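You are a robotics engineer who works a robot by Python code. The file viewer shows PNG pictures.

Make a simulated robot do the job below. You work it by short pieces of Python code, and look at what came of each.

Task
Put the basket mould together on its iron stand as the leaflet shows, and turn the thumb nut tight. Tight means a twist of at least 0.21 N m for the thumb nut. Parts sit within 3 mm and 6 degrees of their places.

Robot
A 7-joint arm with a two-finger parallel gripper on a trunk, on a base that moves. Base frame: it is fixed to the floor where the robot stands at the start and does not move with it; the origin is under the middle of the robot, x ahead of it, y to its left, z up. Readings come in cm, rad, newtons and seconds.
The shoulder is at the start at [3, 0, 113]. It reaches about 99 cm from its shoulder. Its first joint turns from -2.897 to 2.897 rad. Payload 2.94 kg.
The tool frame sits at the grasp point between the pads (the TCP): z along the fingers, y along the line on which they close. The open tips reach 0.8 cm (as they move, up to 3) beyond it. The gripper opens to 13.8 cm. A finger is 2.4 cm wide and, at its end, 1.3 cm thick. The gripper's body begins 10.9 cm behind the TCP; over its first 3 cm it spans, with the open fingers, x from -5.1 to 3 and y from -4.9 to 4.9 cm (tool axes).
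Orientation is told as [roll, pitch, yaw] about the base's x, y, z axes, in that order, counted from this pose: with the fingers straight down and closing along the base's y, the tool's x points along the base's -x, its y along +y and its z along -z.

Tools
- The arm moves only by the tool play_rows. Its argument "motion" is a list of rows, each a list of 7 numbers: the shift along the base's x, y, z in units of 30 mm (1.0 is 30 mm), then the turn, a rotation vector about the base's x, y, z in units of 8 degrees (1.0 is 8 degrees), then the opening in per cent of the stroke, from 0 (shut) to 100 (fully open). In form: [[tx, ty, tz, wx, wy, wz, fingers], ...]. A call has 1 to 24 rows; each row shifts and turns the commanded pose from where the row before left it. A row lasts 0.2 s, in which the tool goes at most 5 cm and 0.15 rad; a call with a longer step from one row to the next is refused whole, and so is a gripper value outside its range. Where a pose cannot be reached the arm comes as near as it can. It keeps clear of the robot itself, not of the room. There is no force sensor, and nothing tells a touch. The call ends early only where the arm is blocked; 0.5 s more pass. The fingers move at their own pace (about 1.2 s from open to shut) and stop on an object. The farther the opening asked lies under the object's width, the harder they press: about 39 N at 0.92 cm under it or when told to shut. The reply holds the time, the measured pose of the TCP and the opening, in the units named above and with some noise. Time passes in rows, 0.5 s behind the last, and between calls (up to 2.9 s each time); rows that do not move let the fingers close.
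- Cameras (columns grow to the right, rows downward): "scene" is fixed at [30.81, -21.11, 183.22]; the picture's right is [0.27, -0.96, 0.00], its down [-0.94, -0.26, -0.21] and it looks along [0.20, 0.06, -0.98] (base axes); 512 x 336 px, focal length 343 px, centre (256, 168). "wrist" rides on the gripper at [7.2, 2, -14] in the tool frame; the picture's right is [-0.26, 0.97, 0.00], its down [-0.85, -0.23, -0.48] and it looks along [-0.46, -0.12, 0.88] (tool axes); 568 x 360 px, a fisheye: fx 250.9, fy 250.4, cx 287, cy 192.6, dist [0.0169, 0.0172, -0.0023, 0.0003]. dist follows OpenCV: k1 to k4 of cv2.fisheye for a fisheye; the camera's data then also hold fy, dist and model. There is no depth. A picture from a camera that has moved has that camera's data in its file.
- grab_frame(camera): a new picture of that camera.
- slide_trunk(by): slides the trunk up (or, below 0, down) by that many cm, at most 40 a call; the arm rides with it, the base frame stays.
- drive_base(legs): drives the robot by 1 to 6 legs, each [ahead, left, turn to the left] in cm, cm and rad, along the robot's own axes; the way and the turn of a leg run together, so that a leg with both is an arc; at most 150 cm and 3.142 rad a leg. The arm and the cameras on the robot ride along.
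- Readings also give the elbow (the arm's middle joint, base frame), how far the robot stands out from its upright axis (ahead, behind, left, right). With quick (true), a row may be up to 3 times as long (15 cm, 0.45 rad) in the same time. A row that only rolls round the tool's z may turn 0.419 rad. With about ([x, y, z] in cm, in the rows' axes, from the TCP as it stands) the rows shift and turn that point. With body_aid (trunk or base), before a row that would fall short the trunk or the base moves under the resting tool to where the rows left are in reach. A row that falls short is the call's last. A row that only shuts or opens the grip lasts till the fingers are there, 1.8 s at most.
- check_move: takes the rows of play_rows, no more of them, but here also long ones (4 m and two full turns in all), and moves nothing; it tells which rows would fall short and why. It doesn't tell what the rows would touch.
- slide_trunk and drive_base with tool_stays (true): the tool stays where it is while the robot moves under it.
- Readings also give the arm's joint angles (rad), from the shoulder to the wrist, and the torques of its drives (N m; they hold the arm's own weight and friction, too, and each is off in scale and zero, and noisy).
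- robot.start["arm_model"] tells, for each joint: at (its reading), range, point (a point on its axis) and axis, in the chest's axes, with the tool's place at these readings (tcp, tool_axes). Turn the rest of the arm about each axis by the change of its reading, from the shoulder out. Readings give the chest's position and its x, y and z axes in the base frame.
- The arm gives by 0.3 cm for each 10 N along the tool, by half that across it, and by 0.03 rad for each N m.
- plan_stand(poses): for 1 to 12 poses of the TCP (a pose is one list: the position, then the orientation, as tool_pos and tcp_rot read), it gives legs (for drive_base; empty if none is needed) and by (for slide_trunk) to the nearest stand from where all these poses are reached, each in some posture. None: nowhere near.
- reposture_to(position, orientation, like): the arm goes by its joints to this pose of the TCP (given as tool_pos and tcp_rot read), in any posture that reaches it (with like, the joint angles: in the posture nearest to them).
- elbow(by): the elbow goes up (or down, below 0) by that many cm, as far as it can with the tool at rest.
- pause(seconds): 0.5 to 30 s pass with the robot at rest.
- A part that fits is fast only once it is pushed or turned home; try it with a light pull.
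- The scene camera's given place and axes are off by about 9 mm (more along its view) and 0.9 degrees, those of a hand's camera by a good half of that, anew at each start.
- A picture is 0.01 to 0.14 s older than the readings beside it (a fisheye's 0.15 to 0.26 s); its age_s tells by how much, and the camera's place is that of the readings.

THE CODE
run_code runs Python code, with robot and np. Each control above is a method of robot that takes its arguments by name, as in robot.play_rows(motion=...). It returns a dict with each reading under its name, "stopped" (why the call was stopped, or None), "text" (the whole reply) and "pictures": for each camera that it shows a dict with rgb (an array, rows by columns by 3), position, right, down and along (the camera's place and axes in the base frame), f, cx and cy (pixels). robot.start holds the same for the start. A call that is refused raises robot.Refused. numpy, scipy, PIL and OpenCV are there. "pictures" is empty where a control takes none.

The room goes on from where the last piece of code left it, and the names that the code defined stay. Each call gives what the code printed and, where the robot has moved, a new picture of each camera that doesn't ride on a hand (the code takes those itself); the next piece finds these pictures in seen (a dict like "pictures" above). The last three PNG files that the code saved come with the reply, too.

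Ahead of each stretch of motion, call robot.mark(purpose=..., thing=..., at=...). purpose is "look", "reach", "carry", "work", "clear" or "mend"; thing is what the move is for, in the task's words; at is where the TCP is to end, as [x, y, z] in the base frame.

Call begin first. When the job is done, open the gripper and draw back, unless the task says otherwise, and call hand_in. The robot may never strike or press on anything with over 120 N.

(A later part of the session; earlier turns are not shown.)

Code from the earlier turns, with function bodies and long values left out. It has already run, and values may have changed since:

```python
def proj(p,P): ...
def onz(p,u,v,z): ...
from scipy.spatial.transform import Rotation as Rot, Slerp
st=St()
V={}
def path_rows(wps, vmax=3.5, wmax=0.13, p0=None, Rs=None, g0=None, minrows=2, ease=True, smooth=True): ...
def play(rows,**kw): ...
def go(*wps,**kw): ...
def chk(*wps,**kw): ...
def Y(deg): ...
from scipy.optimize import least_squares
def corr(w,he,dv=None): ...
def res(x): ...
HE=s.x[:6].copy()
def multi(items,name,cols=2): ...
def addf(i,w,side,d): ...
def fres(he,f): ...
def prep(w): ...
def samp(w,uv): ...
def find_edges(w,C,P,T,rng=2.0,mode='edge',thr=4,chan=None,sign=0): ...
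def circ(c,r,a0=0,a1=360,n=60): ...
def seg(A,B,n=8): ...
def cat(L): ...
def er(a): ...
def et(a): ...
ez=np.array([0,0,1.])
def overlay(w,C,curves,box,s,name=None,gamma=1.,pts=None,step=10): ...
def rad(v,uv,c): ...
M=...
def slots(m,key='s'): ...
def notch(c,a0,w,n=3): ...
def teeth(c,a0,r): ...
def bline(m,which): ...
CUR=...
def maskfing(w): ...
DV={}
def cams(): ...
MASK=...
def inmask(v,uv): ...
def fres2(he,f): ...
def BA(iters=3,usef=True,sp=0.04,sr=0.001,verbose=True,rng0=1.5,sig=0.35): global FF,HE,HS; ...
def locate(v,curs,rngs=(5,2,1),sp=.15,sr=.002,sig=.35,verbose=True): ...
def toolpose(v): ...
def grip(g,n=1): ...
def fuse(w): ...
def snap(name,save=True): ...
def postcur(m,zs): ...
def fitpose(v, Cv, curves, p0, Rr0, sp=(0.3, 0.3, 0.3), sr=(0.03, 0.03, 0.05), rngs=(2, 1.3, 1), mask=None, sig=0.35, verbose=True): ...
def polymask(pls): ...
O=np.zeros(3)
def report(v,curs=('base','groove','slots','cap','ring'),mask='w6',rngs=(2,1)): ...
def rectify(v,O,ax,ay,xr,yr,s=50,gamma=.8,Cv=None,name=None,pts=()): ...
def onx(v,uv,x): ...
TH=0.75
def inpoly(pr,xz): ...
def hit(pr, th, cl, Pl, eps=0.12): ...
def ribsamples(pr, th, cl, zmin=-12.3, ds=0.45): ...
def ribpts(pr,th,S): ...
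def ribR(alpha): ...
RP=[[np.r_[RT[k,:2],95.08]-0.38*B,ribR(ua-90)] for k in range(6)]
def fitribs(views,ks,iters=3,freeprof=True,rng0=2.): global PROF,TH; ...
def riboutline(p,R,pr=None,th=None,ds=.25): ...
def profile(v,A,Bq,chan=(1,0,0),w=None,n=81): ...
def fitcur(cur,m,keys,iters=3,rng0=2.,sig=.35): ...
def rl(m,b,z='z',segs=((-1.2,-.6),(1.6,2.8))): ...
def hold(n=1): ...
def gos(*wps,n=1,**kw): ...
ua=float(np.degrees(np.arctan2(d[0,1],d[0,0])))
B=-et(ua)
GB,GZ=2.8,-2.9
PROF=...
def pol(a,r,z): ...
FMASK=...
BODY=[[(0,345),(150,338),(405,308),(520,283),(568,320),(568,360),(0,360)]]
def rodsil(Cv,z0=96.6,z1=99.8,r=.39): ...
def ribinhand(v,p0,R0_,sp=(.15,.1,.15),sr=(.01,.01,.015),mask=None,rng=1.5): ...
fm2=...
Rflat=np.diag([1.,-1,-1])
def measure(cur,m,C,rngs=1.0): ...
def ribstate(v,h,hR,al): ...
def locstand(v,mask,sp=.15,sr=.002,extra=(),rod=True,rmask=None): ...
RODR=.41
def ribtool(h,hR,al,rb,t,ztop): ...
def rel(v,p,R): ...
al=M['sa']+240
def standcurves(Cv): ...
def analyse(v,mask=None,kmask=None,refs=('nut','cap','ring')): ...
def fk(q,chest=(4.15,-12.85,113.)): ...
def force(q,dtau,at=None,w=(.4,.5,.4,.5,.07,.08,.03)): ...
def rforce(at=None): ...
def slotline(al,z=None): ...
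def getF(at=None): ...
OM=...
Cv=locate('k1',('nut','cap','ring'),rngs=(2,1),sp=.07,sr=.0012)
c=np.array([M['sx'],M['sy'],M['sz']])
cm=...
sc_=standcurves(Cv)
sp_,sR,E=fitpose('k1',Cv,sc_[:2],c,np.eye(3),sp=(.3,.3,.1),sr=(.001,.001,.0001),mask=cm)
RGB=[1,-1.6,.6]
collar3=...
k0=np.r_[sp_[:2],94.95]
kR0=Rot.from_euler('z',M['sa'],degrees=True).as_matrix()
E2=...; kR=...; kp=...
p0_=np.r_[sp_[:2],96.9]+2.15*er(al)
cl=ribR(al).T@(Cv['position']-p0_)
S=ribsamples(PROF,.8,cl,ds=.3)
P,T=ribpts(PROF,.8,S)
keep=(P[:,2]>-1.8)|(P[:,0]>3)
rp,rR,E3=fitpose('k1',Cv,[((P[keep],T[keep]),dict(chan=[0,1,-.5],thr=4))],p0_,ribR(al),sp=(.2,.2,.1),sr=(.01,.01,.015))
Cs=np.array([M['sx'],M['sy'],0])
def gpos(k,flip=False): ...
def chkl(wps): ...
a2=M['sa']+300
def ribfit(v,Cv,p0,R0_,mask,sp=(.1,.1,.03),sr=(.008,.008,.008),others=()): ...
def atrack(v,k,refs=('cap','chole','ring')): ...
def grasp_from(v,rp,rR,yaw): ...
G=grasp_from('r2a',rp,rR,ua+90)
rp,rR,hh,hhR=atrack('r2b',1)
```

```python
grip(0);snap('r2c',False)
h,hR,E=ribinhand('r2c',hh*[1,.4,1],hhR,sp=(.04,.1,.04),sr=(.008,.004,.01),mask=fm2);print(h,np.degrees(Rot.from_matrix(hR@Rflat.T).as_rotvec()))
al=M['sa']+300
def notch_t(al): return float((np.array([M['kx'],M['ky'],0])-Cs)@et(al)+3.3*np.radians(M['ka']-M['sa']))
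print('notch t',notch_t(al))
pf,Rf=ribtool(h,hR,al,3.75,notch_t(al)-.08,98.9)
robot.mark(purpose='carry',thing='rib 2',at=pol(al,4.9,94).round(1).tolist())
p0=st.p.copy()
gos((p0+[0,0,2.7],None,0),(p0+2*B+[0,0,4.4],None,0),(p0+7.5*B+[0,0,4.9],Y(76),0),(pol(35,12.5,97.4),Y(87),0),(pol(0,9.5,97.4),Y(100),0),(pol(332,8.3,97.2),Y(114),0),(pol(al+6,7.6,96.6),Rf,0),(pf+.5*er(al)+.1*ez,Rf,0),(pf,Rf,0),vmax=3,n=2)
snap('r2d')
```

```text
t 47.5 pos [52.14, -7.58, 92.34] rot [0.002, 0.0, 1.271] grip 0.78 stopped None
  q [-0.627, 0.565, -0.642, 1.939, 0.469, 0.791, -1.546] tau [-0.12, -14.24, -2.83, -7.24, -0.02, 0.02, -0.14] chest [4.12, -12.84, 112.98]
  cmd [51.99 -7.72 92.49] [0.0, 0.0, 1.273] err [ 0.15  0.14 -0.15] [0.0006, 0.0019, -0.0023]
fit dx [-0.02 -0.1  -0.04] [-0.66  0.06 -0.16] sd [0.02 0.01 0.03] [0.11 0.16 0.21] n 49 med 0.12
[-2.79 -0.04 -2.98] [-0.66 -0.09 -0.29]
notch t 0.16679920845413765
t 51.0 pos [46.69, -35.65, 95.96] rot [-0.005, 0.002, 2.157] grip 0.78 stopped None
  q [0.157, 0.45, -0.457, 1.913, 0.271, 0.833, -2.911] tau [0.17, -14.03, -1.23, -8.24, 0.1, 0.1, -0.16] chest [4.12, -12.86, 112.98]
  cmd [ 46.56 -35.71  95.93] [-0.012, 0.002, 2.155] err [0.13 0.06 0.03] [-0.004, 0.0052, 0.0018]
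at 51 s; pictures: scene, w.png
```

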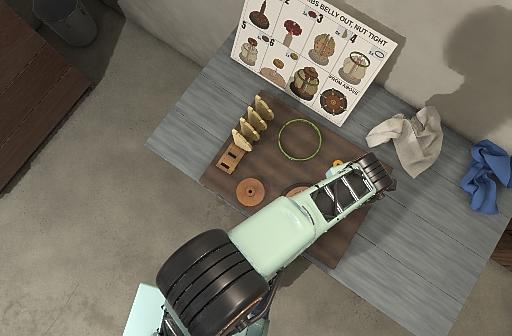

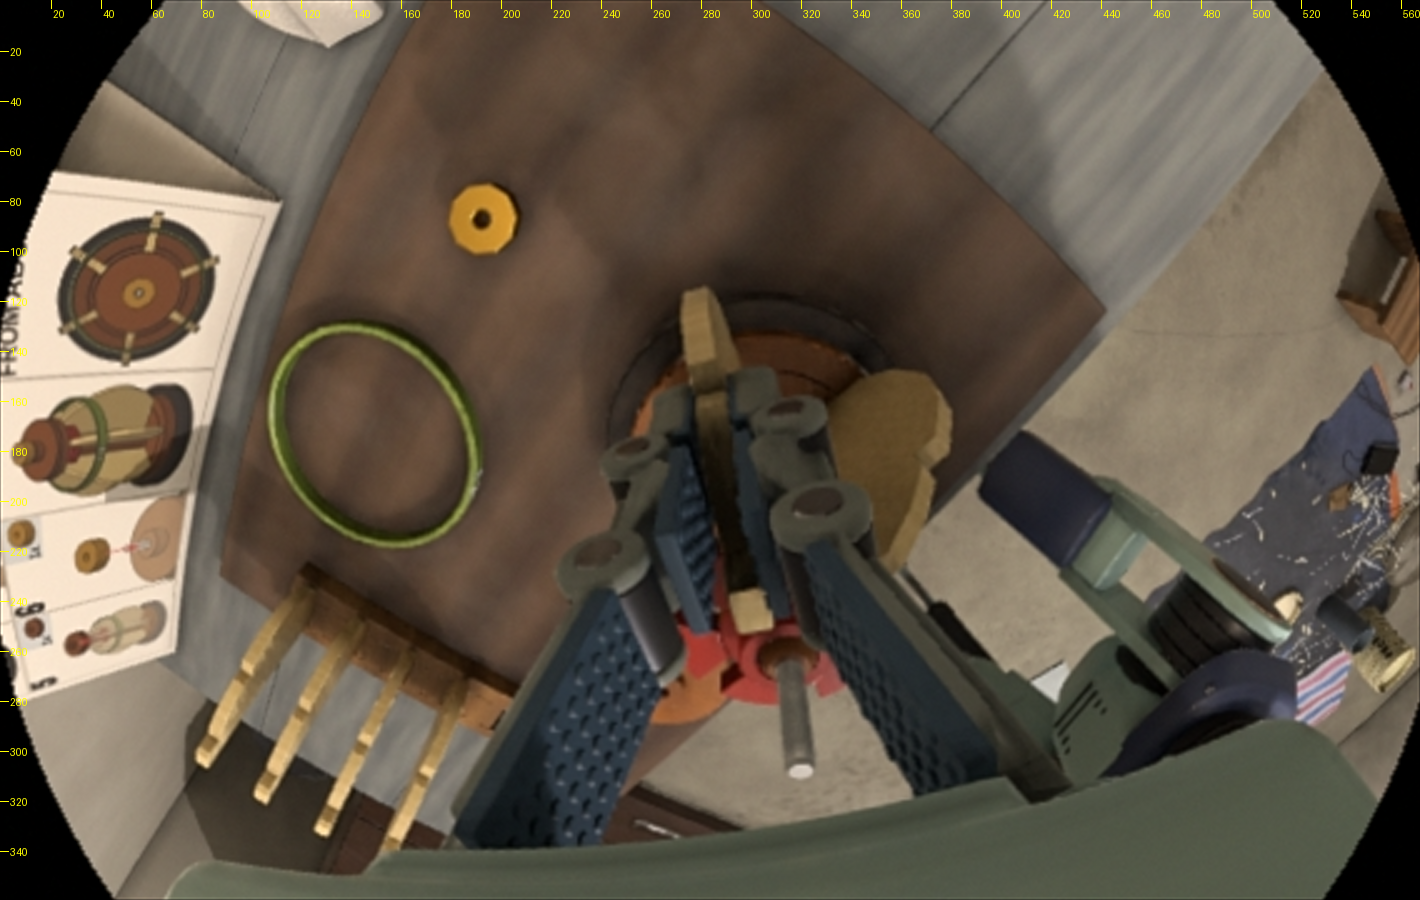

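```python
PLACED=[[rp_,rR_] for rp_,rR_ in[(np.r_[Cs[:2],96.87]+2.25*er(M['sa']+240)+.08*et(M['sa']+240),ribR(M['sa']+240)@Rot.from_euler('y',.8,degrees=True).as_matrix())]]
BIG=PROF*[1.05,1.0]+[-.15,.2]
def visible(Cv,P):
    vis=np.ones(len(P),bool)
    for p2,R2 in PLACED: vis&=~hit(BIG,1.2,R2.T@(Cv['position']-p2),(P-p2)@R2)
    return vis
def behindcollar(Cv,P):
    o=Cv['position'];res=np.zeros(len(P),bool)
    for z,r in((95,3.6),(94,3.6),(92,1.4),(90,1.4),(88,1.4),(86,1.4)):
        t=(z-o[2])/(P[:,2]-o[2]);Q=o+t[:,None]*(P-o);res|=(P[:,2]<z-.5)&(np.linalg.norm(Q[:,:2]-Cs[:2],axis=1)<r)
    return res
RODOFF=np.array([.03,-.02,0])
def locall(v,mask,refs=('nut','ring','cap'),sp=.1,sr=.0015,collar=False):
    MASK[v]=mask;DV.pop(v,None)
    for rg in (2.2,1.4,1):
        Cv=corr(V[v],HE,DV.get(v))
        cur=[(CUR[k][0](M),CUR[k][1],1) for k in('base','groove','slots')]+[(CUR[k][0](M),CUR[k][1],.4) for k in refs]
        rs_=rodsil(Cv,97.2,99.8,RODR);tp=CUR['tip'][0](M)
        cur+=[((tp[0]+RODOFF,tp[1]),CUR['tip'][1],.5),((rs_[0]+RODOFF,rs_[1]),dict(thr=3,rng=1.5),1)]
        obs=[]
        for (P,T),kw,w in cur:
            kw=dict(kw);kw['rng']=kw.get('rng',2)*rg;ok,e,n=find_edges(V[v],Cv,P,T,**kw);ok&=~inmask(v,e)&visible(Cv,P)&~behindcollar(Cv,P);obs.append((P[ok],e[ok],n[ok],np.full(ok.sum(),w)))
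        P,E,N,Wt=[np.concatenate([o[i] for o in obs]) for i in range(4)]
        def rs(x):
            r=((proj(corr(V[v],HE,x),P)-E)*N).sum(1)/.35/max(1,rg/1.3);return np.r_[x/np.r_[[sp]*3,[sr]*3],Wt*np.sign(r)*np.sqrt(np.log1p(r**2))]
        s=least_squares(rs,DV.get(v,np.zeros(6)));DV[v]=s.x
    Cv=corr(V[v],HE,s.x)
    print(v,'dv',s.x[:3],s.x[3:]*1000,[(len(o[0]),round(float(np.median(np.abs(((proj(Cv,o[0])-o[1])*o[2]).sum(1)))),2) if len(o[0]) else 0) for o in obs])
    return Cv,E
def collarcurves():
    R=Rot.from_euler('z',M['ka'],degrees=True).as_matrix();k=np.array([M['kx'],M['ky'],M['kz']])
    return [c_[0][0]@R.T+k for c_ in collar3]
def ribrel(v):
    p,R=toolpose(v);F=ribR(al);f=lambda q:F.T@(p+R@(h+hR@np.array(q,float))-Cs)
    rv=np.degrees(Rot.from_matrix(F.T@R@hR).as_rotvec());ztop=f([0,0,0])[2]
    b=f([0,0,94.5-ztop]);ft=f([0,0,-14]);print(' back@notch',b[:2],'notch t %.2f'%notch_t(al),' foot back',ft-[0,0,M['sz']],'front t %.2f'%f([2.5,0,-14])[1],'rot',rv,'ztop %.2f'%ztop)
    return b,ft,ztop
def view(v,Cv,E,name='a.png',box=(235,105,375,320),s=6):
    p,R=toolpose(v)
    return overlay(V[v],Cv,[CUR[k][0](M)[0] for k in['base','groove','slots']]+collarcurves()+[rodsil(Cv,r=RODR)[0]+RODOFF,riboutline(p+R@h,R@hR,ds=.4)],box,s,name,gamma=.75,pts=E)
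RMASK=[[(268,113),(283,109),(297,148),(312,251),(294,255),(272,150)]];HM=FMASK+BODY+RMASK
hpre,hRpre=h.copy(),hR.copy()
h,hR,E=ribinhand('r2d',np.array([-2.77,.03,-2.94]),Rot.from_rotvec(np.radians([0,-.13,-.4])).as_matrix()@Rflat,sp=(.03,.08,.03),sr=(.008,.003,.008),mask=fm2);print(h,np.degrees(Rot.from_matrix(hR@Rflat.T).as_rotvec()))
Cv,E2=locall('r2d',HM);ribrel('r2d')
multi([view('r2d',Cv,np.r_[E,E2],None),view('r2d',Cv,np.r_[E,E2],None,(262,205,345,312),12)],'a.png')
```

```text
fit dx [-0.03 -0.07 -0.04] [-0.67  0.07 -0.18] sd [0.02 0.01 0.02] [0.11 0.13 0.21] n 50 med 0.13
[-2.8  -0.04 -2.98] [-0.68 -0.06 -0.58]
r2d dv [0.07 0.04 0.08] [ 0.24 -0.93 -0.84] [(12, 0.5), (4, 0.28), (0, 0), (30, 0.25), (50, 0.1), (7, 0.43), (7, 0.48), (20, 0.49)]
 back@notch [3.69 0.17] notch t 0.17  foot back [3.7  0.13 0.71] front t 0.15 rot [-0.25 -0.08  0.32] ztop 99.04
at 51 s; pictures: a.png
```

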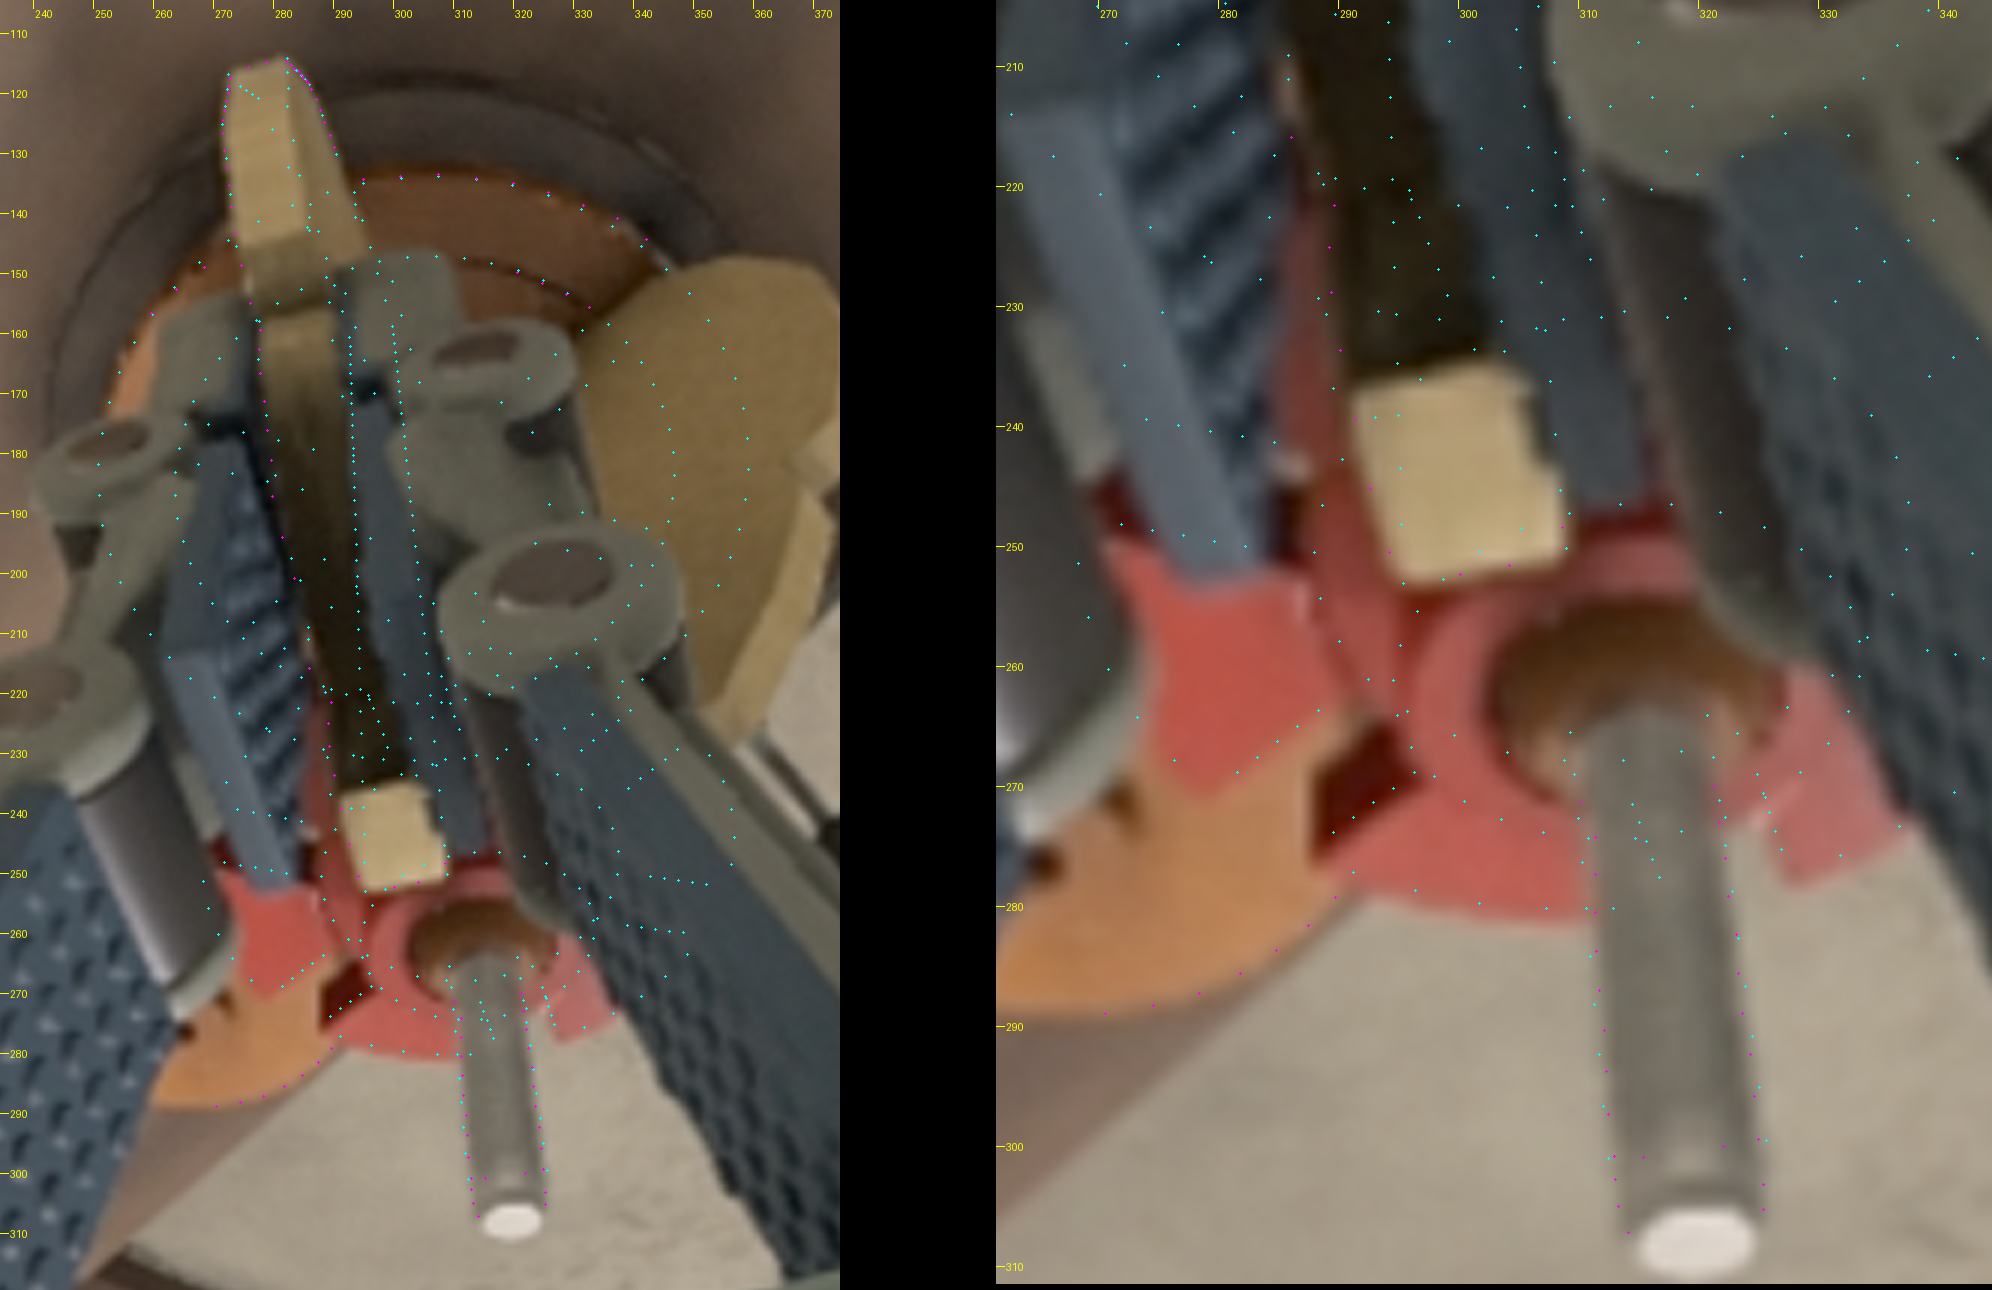

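```python
def ribmove(v,rb,t,ztop): return rel(v,*ribtool(h,hR,al,rb,t,ztop))
robot.mark(purpose='work',thing='rib 2',at=pol(al,4.9,93.8).round(1).tolist())
TAU0=np.array(st.last['joint torques'])
tn=notch_t(al)-.03
gos((*ribmove('r2d',3.45,tn,98.95),0),(*ribmove('r2d',2.9,tn,98.9),0),vmax=.28,n=2,ease=False)
F=getF(pol(al,3,94.5))
snap('r2e',False);Cv,E=locall('r2e',HM);ribrel('r2e');view('r2e',Cv,E)
```

```text
t 52.1 pos [46.18, -35.37, 95.81] rot [-0.014, 0.006, 2.151] grip 0.78 stopped None
  q [0.183, 0.428, -0.419, 1.939, 0.248, 0.813, -2.887] tau [-0.96, -13.59, -0.52, -6.49, 0.24, 1.09, -0.12] chest [4.14, -12.87, 112.96]
  cmd [ 46.08 -35.09  95.79] [-0.016, 0.0, 2.149] err [ 0.1  -0.28  0.02] [-0.006, -0.0017, 0.0015]
  force r,t,z [-3.59  0.03 -0.17]
r2e dv [0.03 0.09 0.05] [ 1.18 -0.19 -0.59] [(14, 0.63), (8, 0.14), (0, 0), (30, 0.18), (50, 0.07), (7, 0.09), (6, 0.27), (20, 0.42)]
 back@notch [3.15 0.01] notch t 0.17  foot back [3.18 0.04 0.53] front t 0.04 rot [ 0.2  -0.21 -0.02] ztop 98.86
at 52 s; pictures: scene, a.png
```

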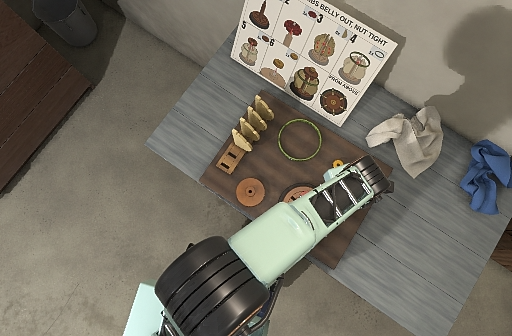

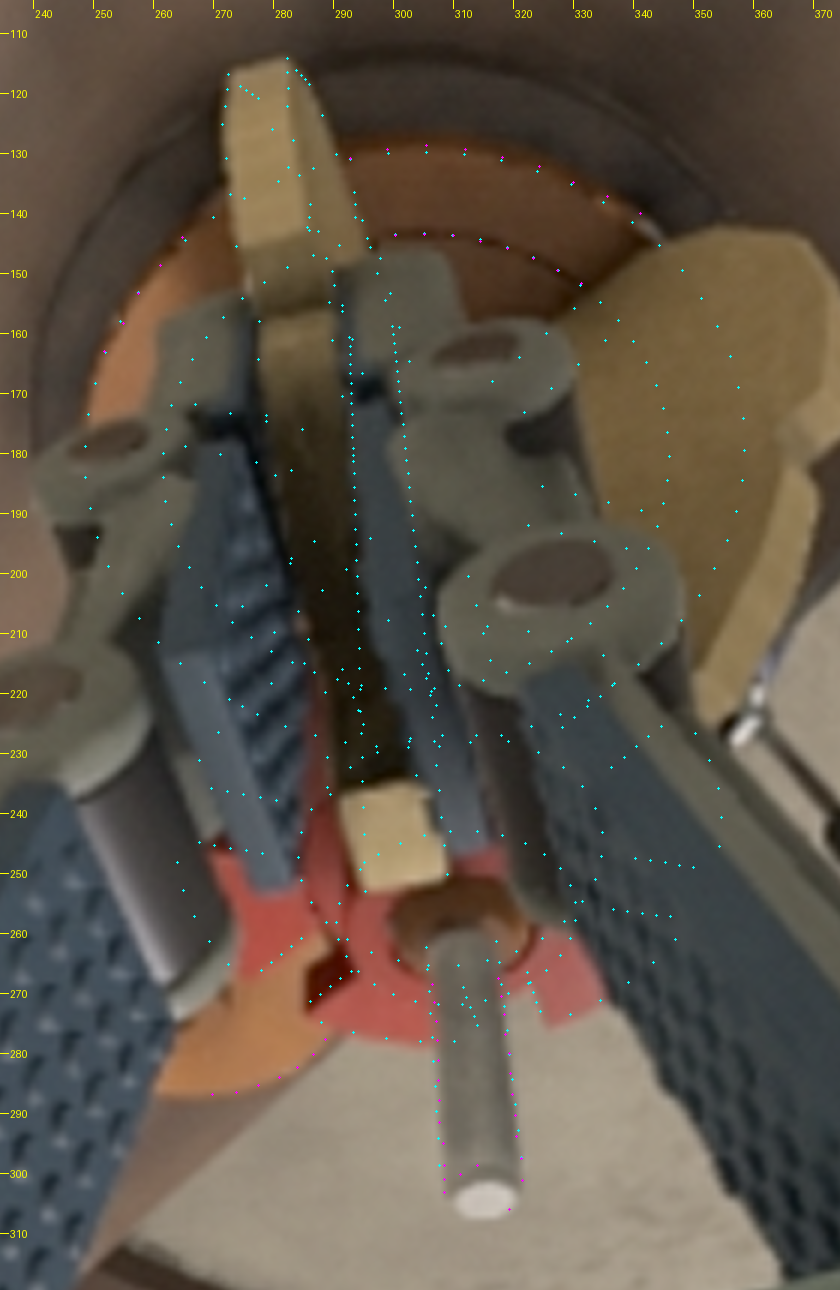

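```python
robot.mark(purpose='mend',thing='rib 2',at=(st.p+.5*er(al)).round(1).tolist())
p0=st.p.copy()
gos((p0+.42*er(al),None,0),(p0+.48*er(al)+.10*et(al),None,0),vmax=.3,n=2,ease=False)
F=getF(pol(al,3,94.5))
snap('r2f',False);Cv,E=locall('r2f',HM);ribrel('r2f')
def collarangle(v,Cv,mask):
    k0=np.array([M['kx'],M['ky'],M['kz']]);kR0=Rot.from_euler('z',M['sa'],degrees=True).as_matrix()@Rot.from_euler('z',M['ka']-M['sa'],degrees=True).as_matrix()
    tp=proj(Cv,np.r_[Cs[:2],M['tz']]);bt=proj(Cv,np.r_[Cs[:2],96.1])
    km=polymask(mask+[[tuple(bt+[-7,-4]),tuple(bt+[7,-4]),tuple(tp+[7.5,4]),tuple(tp+[-7.5,4])]])
    cur=[]
    for (P,T),kw in [(teeth(O,0,3.45),dict(chan=RGB,thr=2)),(notch(O,0,M['rw'],5),dict(thr=4))]:
        vis=visible(Cv,P@kR0.T+k0);cur.append(((P[vis],T[vis]),kw))
    F=ribR(al)
    kp,kR,E=fitpose(v,Cv,cur,k0,kR0,sp=(.02,.02,.15),sr=(.002,.002,.04),rngs=(1.6,1.2,1),mask=km,verbose=False)
    a=np.degrees(Rot.from_matrix(kR).as_rotvec()[2])-M['sa'];print(' collar angle %.2f z %.2f n %d'%(a,kp[2],len(E)),'notch t %.2f'%((kp-Cs)@et(al)+3.3*np.radians(a)));return a,E
for v in['r2d','r2e','r2f']: a,E3=collarangle(v,cams()[v],HM)
view('r2f',Cv,np.r_[E,E3],'a.png',(262,205,345,312),12)
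```

```text
t 53.0 pos [46.41, -35.43, 95.74] rot [-0.012, -0.001, 2.152] grip 0.78 stopped None
  q [0.19, 0.44, -0.415, 1.922, 0.253, 0.826, -2.89] tau [-0.28, -14.78, -1.54, -7.7, 0.03, -0.07, -0.15] chest [4.11, -12.84, 112.96]
  cmd [ 46.43 -35.44  95.79] [-0.016, 0.0, 2.149] err [-0.02  0.01 -0.05] [-0.0013, 0.0038, 0.0025]
  force r,t,z [ 0.55 -0.07  0.24]
r2f dv [0.05 0.07 0.06] [ 1.15 -0.66 -1.01] [(11, 0.55), (6, 0.13), (0, 0), (30, 0.21), (50, 0.05), (7, 0.16), (6, 0.29), (20, 0.45)]
 back@notch [3.4 0.2] notch t 0.17  foot back [3.38 0.22 0.54] front t 0.22 rot [0.12 0.11 0.  ] ztop 98.87
 collar angle 1.36 z 95.12 n 18 notch t 0.13
 collar angle 2.33 z 95.06 n 20 notch t 0.18
 collar angle 4.08 z 95.06 n 19 notch t 0.28
at 53 s; pictures: scene, a.png
```

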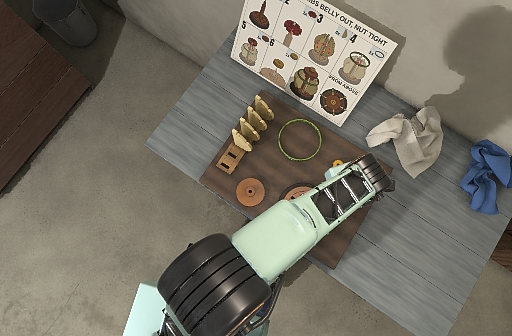

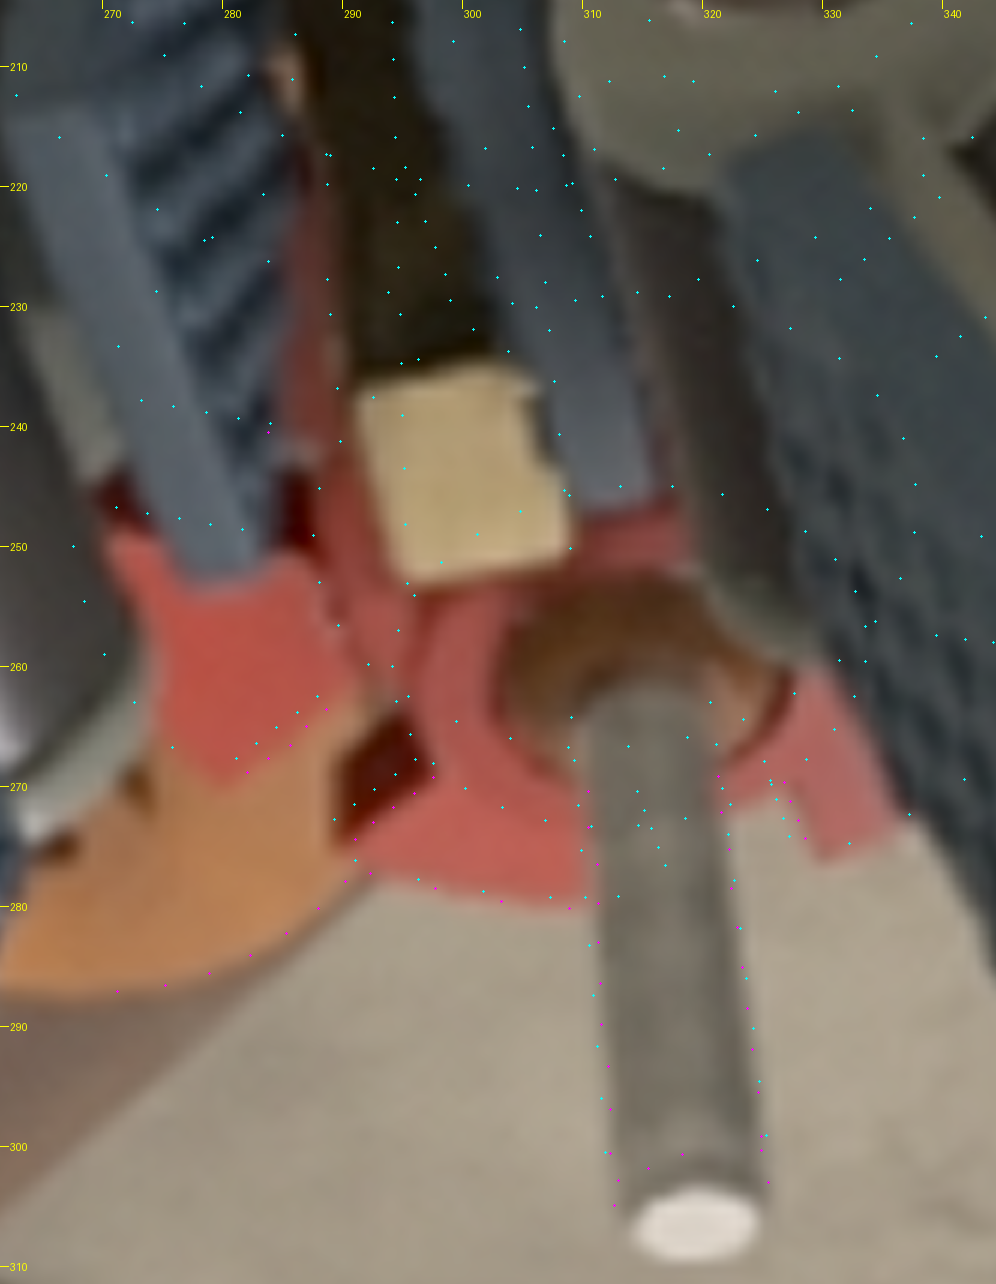

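```python
def collarfit(v,mask,verbose=True):
    Cv=cams()[v]
    k0=np.array([M['kx'],M['ky'],95.08]);kR0=Rot.from_euler('z',M['ka'],degrees=True).as_matrix()
    tp=proj(Cv,np.r_[Cs[:2],M['tz']]);bt=proj(Cv,np.r_[Cs[:2],96.1])
    km=polymask(mask+[[tuple(bt+[-7,-4]),tuple(bt+[7,-4]),tuple(tp+[7.5,4]),tuple(tp+[-7.5,4])]])
    cur=[]
    hole=cat([circ([0,0,1.18],.9,al-M['ka']+s*90-35,al-M['ka']+s*90+35,9) for s in(-1,1)])
    for (P,T),kw in [(teeth(O,0,3.45),dict(chan=RGB,thr=2)),(notch(O,0,M['rw'],5),dict(thr=4)),(hole,dict(chan=[1,0,0],sign=-1 if False else 0,thr=4,rng=1.2))]:
        vis=visible(Cv,P@kR0.T+k0);cur.append(((P[vis],T[vis]),kw))
    kp,kR,E=fitpose(v,Cv,cur,k0,kR0,sp=(.07,.07,.03),sr=(.002,.002,.05),rngs=(1.8,1.2,1),mask=km,verbose=False)
    a=np.degrees(Rot.from_matrix(kR).as_rotvec()[2])-M['sa'];c=ribR(al).T@(kp-Cs);nt=c[1]+3.3*np.radians(a)
    if verbose: print(v,'collar centre r,t',c[:2],'angle %.2f n %d notch t %.2f'%(a,len(E),nt))
    return nt,E,[x[0][0]@kR.T+kp for x in cur]
ims=[]
for v in['r2d','r2e','r2f']:
    nt,E3,cu=collarfit(v,HM);ims.append(overlay(V[v],cams()[v],cu,(272,240,340,285),11,None,gamma=.75,pts=E3))
multi(ims,'a.png')
```

```text
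r2d collar centre r,t [-0.02  0.08] angle 1.63 n 26 notch t 0.17
r2e collar centre r,t [ 0.01 -0.02] angle 1.17 n 26 notch t 0.05
r2f collar centre r,t [-0.01  0.01] angle 3.36 n 27 notch t 0.20
at 53 s; pictures: a.png
```

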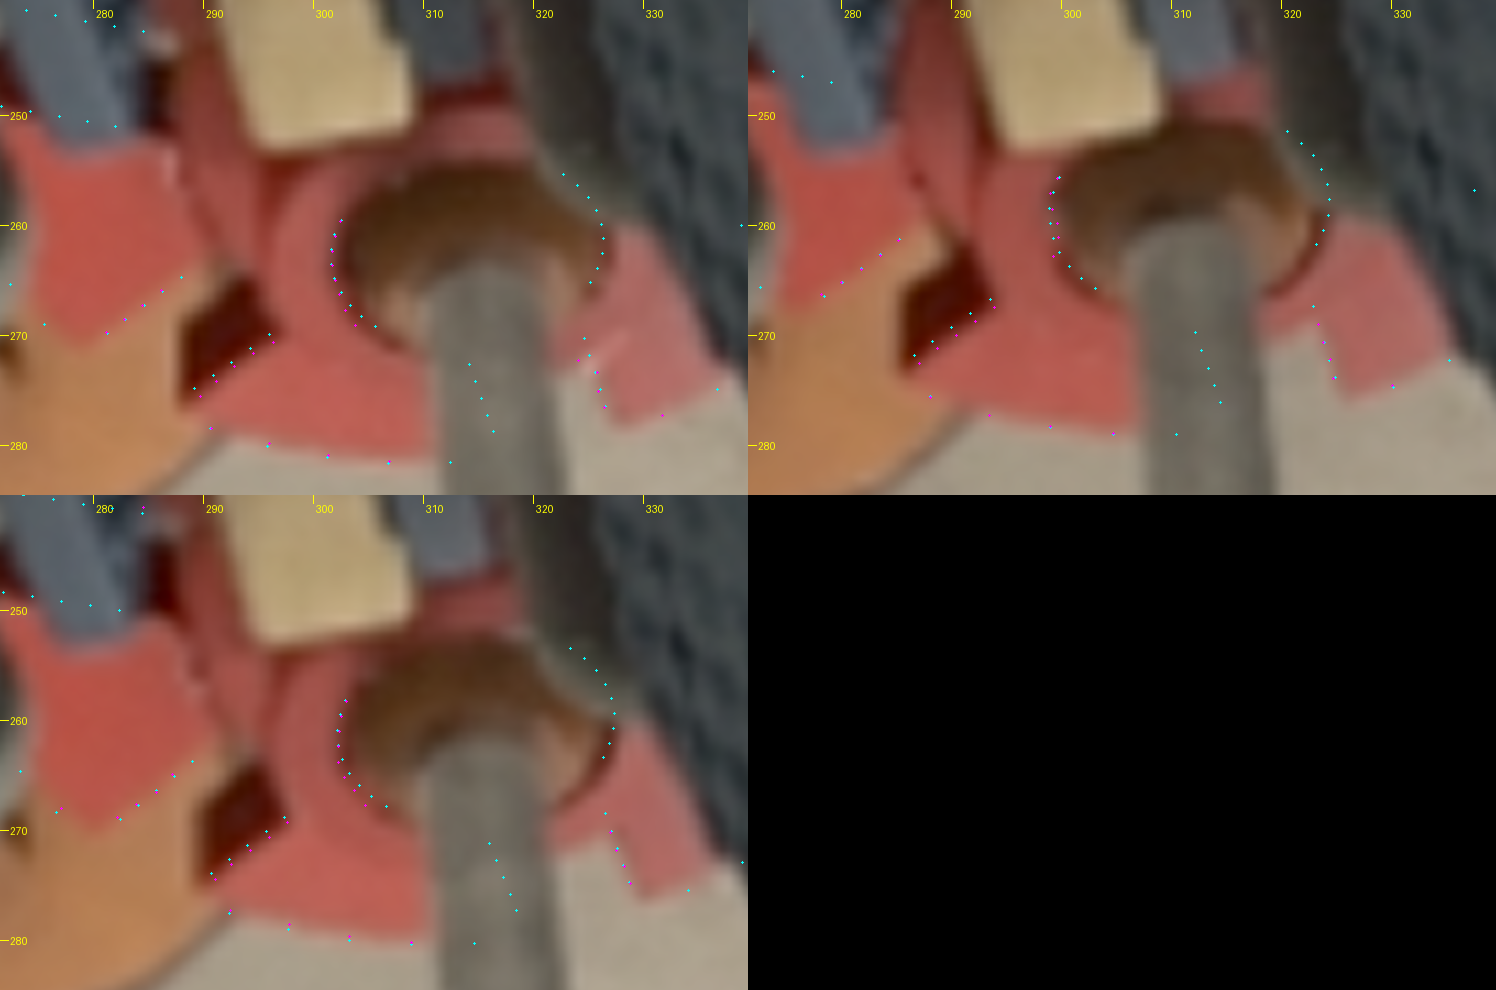

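```python
robot.mark(purpose='work',thing='rib 2',at=pol(al,4.9,93.8).round(1).tolist())
TAU0=np.array(st.last['joint torques']);p0=st.p.copy()
gos((p0-.55*er(al)+.03*et(al),None,0),vmax=.2,n=2,ease=False)
F=getF(pol(al,3,94.5))
snap('r2g',False);Cv,E=locall('r2g',HM);ribrel('r2g');nt,E3,cu=collarfit('r2g',HM)
```

```text
t 54.1 pos [46.46, -35.13, 95.83] rot [-0.013, 0.005, 2.153] grip 0.78 stopped None
  q [0.18, 0.428, -0.415, 1.937, 0.248, 0.813, -2.878] tau [-0.82, -13.43, -0.68, -6.25, 0.08, 1.28, -0.16] chest [4.15, -12.87, 112.96]
  cmd [ 46.14 -34.96  95.79] [-0.016, 0.0, 2.149] err [ 0.32 -0.17  0.04] [-0.0057, -0.0003, 0.0035]
  force r,t,z [-4.59 -0.83 -0.25]
r2g dv [0.04 0.03 0.08] [ 0.75 -0.82 -1.29] [(12, 0.7), (9, 0.19), (0, 0), (30, 0.24), (50, 0.09), (7, 0.11), (6, 0.53), (20, 0.4)]
 back@notch [3.09 0.34] notch t 0.17  foot back [3.13 0.37 0.57] front t 0.37 rot [ 0.2  -0.21 -0.05] ztop 98.90
r2g collar centre r,t [ 0.02 -0.03] angle 4.64 n 23 notch t 0.24
at 54 s; pictures: scene
```

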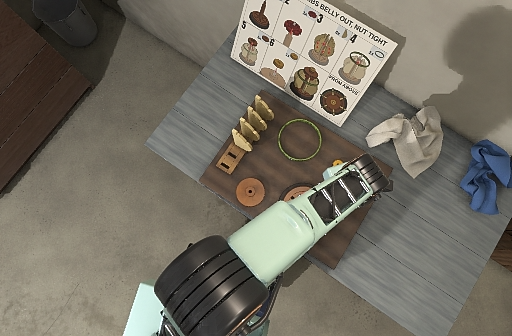

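```python
robot.mark(purpose='mend',thing='rib 2',at=(st.p-.065*et(al)).round(1).tolist())
p0=st.p.copy()
rows=path_rows([(p0+.5*er(al),None,0),(p0+.52*er(al)-.065*et(al),None,0)],vmax=.3,ease=False)
p1=p0+.52*er(al)-.065*et(al)
rows+=hold(1)+path_rows([(p0-.065*et(al),None,0)],p0=p1,vmax=.2,ease=False)+hold(2)
play(rows)
F=getF(pol(al,3,94.5))
snap('r2h',False);Cv,E=locall('r2h',HM);ribrel('r2h');nt,E3,cu=collarfit('r2h',HM)
```

```text
t 55.8 pos [46.43, -35.16, 95.87] rot [-0.013, 0.003, 2.153] grip 0.78 stopped None
  q [0.183, 0.428, -0.414, 1.936, 0.246, 0.815, -2.878] tau [-0.42, -13.37, -0.93, -6.42, -0.05, 0.94, -0.16] chest [4.14, -12.86, 112.97]
  cmd [ 46.09 -35.    95.79] [-0.016, 0.0, 2.149] err [ 0.34 -0.16  0.08] [-0.0041, 0.0008, 0.0035]
  force r,t,z [-3.38 -1.05 -0.97]
r2h dv [0.07 0.05 0.08] [ 0.64 -0.88 -1.25] [(12, 0.68), (9, 0.16), (0, 0), (30, 0.21), (50, 0.08), (7, 0.17), (5, 0.26), (20, 0.42)]
 back@notch [3.1  0.33] notch t 0.17  foot back [3.12 0.36 0.62] front t 0.36 rot [ 0.21 -0.11 -0.05] ztop 98.95
r2h collar centre r,t [0.   0.01] angle 5.60 n 26 notch t 0.34
at 56 s; pictures: scene
```

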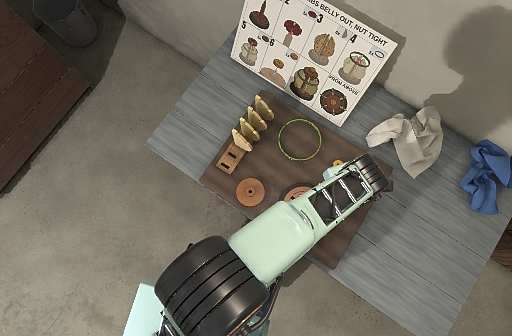

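```python
p0=st.p.copy()
gos((p0+.42*er(al),None,0),vmax=.25,n=2,ease=False)
F=getF(pol(al,3,94.5))
def snapn(name,n=6):
    w=snap(name,False);ims=[w['rgb']]+[robot.grab_frame(camera='wrist')['pictures']['wrist']['rgb'].astype(float) for i in range(n-1)]
    w['rgb']=np.mean(ims,0);return w
snapn('r2i');Cv,E=locall('r2i',HM);ribrel('r2i')
ims=[]
for v in['r2d','r2g','r2h','r2i']:
    nt,E3,cu=collarfit(v,HM);ims.append(overlay(V[v],cams()[v],cu,(265,210,360,285),8,None,gamma=.7,pts=E3))
multi(ims,'a.png')
```

```text
t 56.7 pos [46.57, -35.24, 95.78] rot [-0.012, 0.001, 2.153] grip 0.78 stopped None
  q [0.19, 0.44, -0.41, 1.922, 0.25, 0.822, -2.883] tau [-0.31, -14.77, -1.41, -7.72, 0.04, -0.07, -0.15] chest [4.11, -12.84, 112.96]
  cmd [ 46.32 -35.35  95.79] [-0.016, 0.0, 2.149] err [ 0.25  0.11 -0.01] [-0.003, 0.0027, 0.0035]
  force r,t,z [-0.02  0.06 -0.06]
r2i dv [0.04 0.05 0.01] [ 0.87  0.   -0.77] [(12, 0.69), (6, 0.1), (0, 0), (30, 0.27), (50, 0.07), (8, 0.15), (6, 0.65), (20, 0.43)]
 back@notch [3.32 0.38] notch t 0.17  foot back [3.3  0.39 0.47] front t 0.39 rot [ 0.09  0.07 -0.02] ztop 98.80
r2d collar centre r,t [-0.02  0.08] angle 1.63 n 26 notch t 0.17
r2g collar centre r,t [ 0.02 -0.03] angle 4.64 n 23 notch t 0.24
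r2h collar centre r,t [0.   0.01] angle 5.60 n 26 notch t 0.34
r2i collar centre r,t [ 0.04 -0.  ] angle 5.78 n 24 notch t 0.33
at 57 s; pictures: scene, a.png
```

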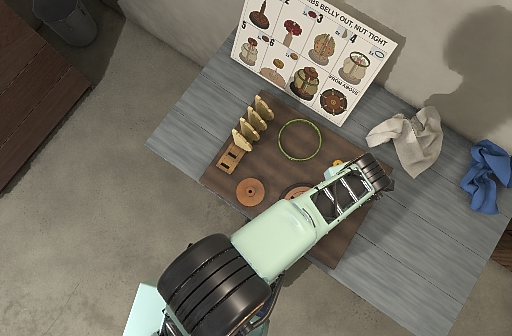

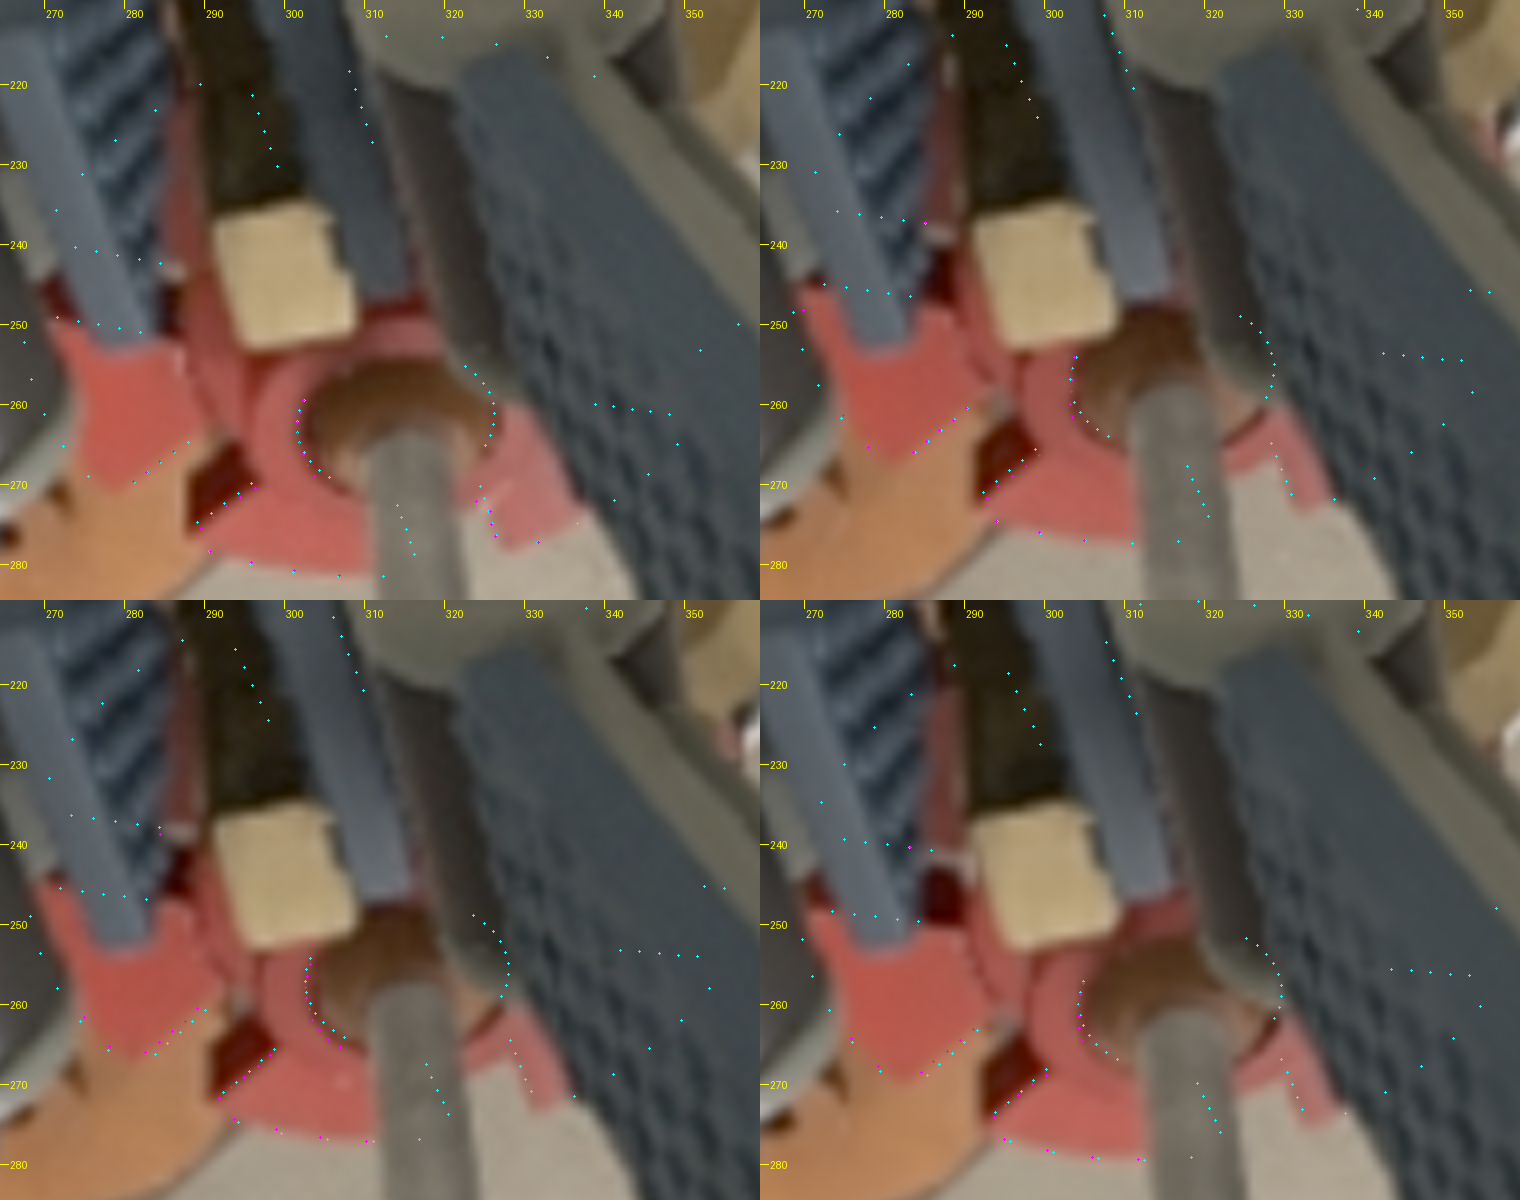

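```python
for v in['r2d','r2e','r2f','r2g','r2h','r2i']:
    p,R=toolpose(v);print(v,'cmd r,t',(ribR(al).T@(V[v]['cp']-Cs))[:2],'vis-cmd r,t,z',ribR(al).T@(p-V[v]['cp']),'rot',ribR(al).T@Rot.from_matrix(R@V[v]['cR'].T).as_rotvec()*1000,V[v]['q'])
robot.mark(purpose='work',thing='rib 2',at=pol(al,4.9,93.8).round(1).tolist())
TAU0=np.array(st.last['joint torques'])
def step(dr,dt,dz=0,n=2,vmax=.2):
    return gos((st.p+dr*er(al)+dt*et(al)+dz*ez,None,0),vmax=vmax,n=n,ease=False,minrows=1)
step(-.12,-.02)
F=getF(pol(al,3,94.5));snapn('r2j');Cv,E=locall('r2j',HM);ribrel('r2j');nt,E3,cu=collarfit('r2j',HM)
```

```text
r2d cmd r,t [6.55 0.07] vis-cmd r,t,z [-0.06  0.1   0.14] rot [-4.13 -0.99  0.57] [0.157, 0.45, -0.457, 1.913, 0.271, 0.833, -2.911]
r2e cmd r,t [5.76 0.01] vis-cmd r,t,z [ 0.19 -0.04  0.11] rot [-0.63 -4.59  0.21] [0.183, 0.428, -0.419, 1.939, 0.248, 0.813, -2.887]
r2f cmd r,t [6.24 0.11] vis-cmd r,t,z [-0.03  0.06  0.1 ] rot [-2.11  0.89  0.6 ] [0.19, 0.44, -0.415, 1.922, 0.253, 0.826, -2.89]
r2g cmd r,t [5.69 0.14] vis-cmd r,t,z [0.2  0.16 0.15] rot [-0.6  -4.54 -0.3 ] [0.18, 0.428, -0.415, 1.937, 0.248, 0.813, -2.878]
r2h cmd r,t [5.69 0.07] vis-cmd r,t,z [0.21 0.22 0.19] rot [-0.52 -2.95 -0.25] [0.183, 0.428, -0.414, 1.936, 0.246, 0.815, -2.878]
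r2i cmd r,t [6.11 0.07] vis-cmd r,t,z [0.01 0.27 0.04] rot [-2.63  0.28  0.24] [0.19, 0.44, -0.41, 1.922, 0.25, 0.822, -2.883]
t 57.4 pos [46.57, -35.12, 95.73] rot [-0.012, 0.001, 2.153] grip 0.78 stopped None
  q [0.188, 0.436, -0.41, 1.929, 0.248, 0.82, -2.883] tau [-0.24, -13.88, -1.51, -8.28, -0.02, 0.1, -0.11] chest [4.12, -12.84, 112.96]
  cmd [ 46.24 -35.26  95.79] [-0.016, 0.0, 2.149] err [ 0.33  0.14 -0.06] [-0.003, 0.0027, 0.0035]
  force r,t,z [-0.45 -0.25 -0.33]
r2j dv [-0.07  0.01  0.08] [ 0.96 -0.52 -0.91] [(13, 0.74), (8, 0.08), (0, 0), (30, 0.21), (50, 0.09), (7, 0.12), (6, 0.51), (20, 0.49)]
 back@notch [3.2  0.29] notch t 0.17  foot back [3.2  0.31 0.48] front t 0.31 rot [0.11 0.   0.01] ztop 98.81
r2j collar centre r,t [ 0.01 -0.03] angle 4.22 n 27 notch t 0.21
at 57 s; pictures: scene
```

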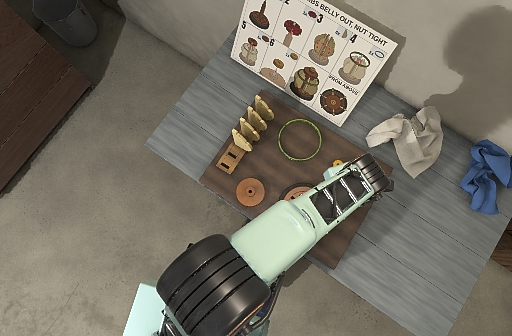

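```python
C=cams()
ims=[]
for v in['r2d','r2f','r2i','r2j','r2e','r2h']:
    ims.append(rectify(v,np.r_[Cs[:2],95.05],-et(al),er(al),(-3.5,3),(-4,3.8),80,gamma=.7,Cv=C[v]))
multi(ims,'a.png',cols=3)
rectify('k1',np.array([M['kx'],M['ky'],95.0]),-et(al+2),er(al+2),(-3.5,3.5),(-3.8,3.8),170,gamma=1.3,Cv=C['k1'],name='b.png')
```

```text
at 57 s; pictures: a.png, b.png
```

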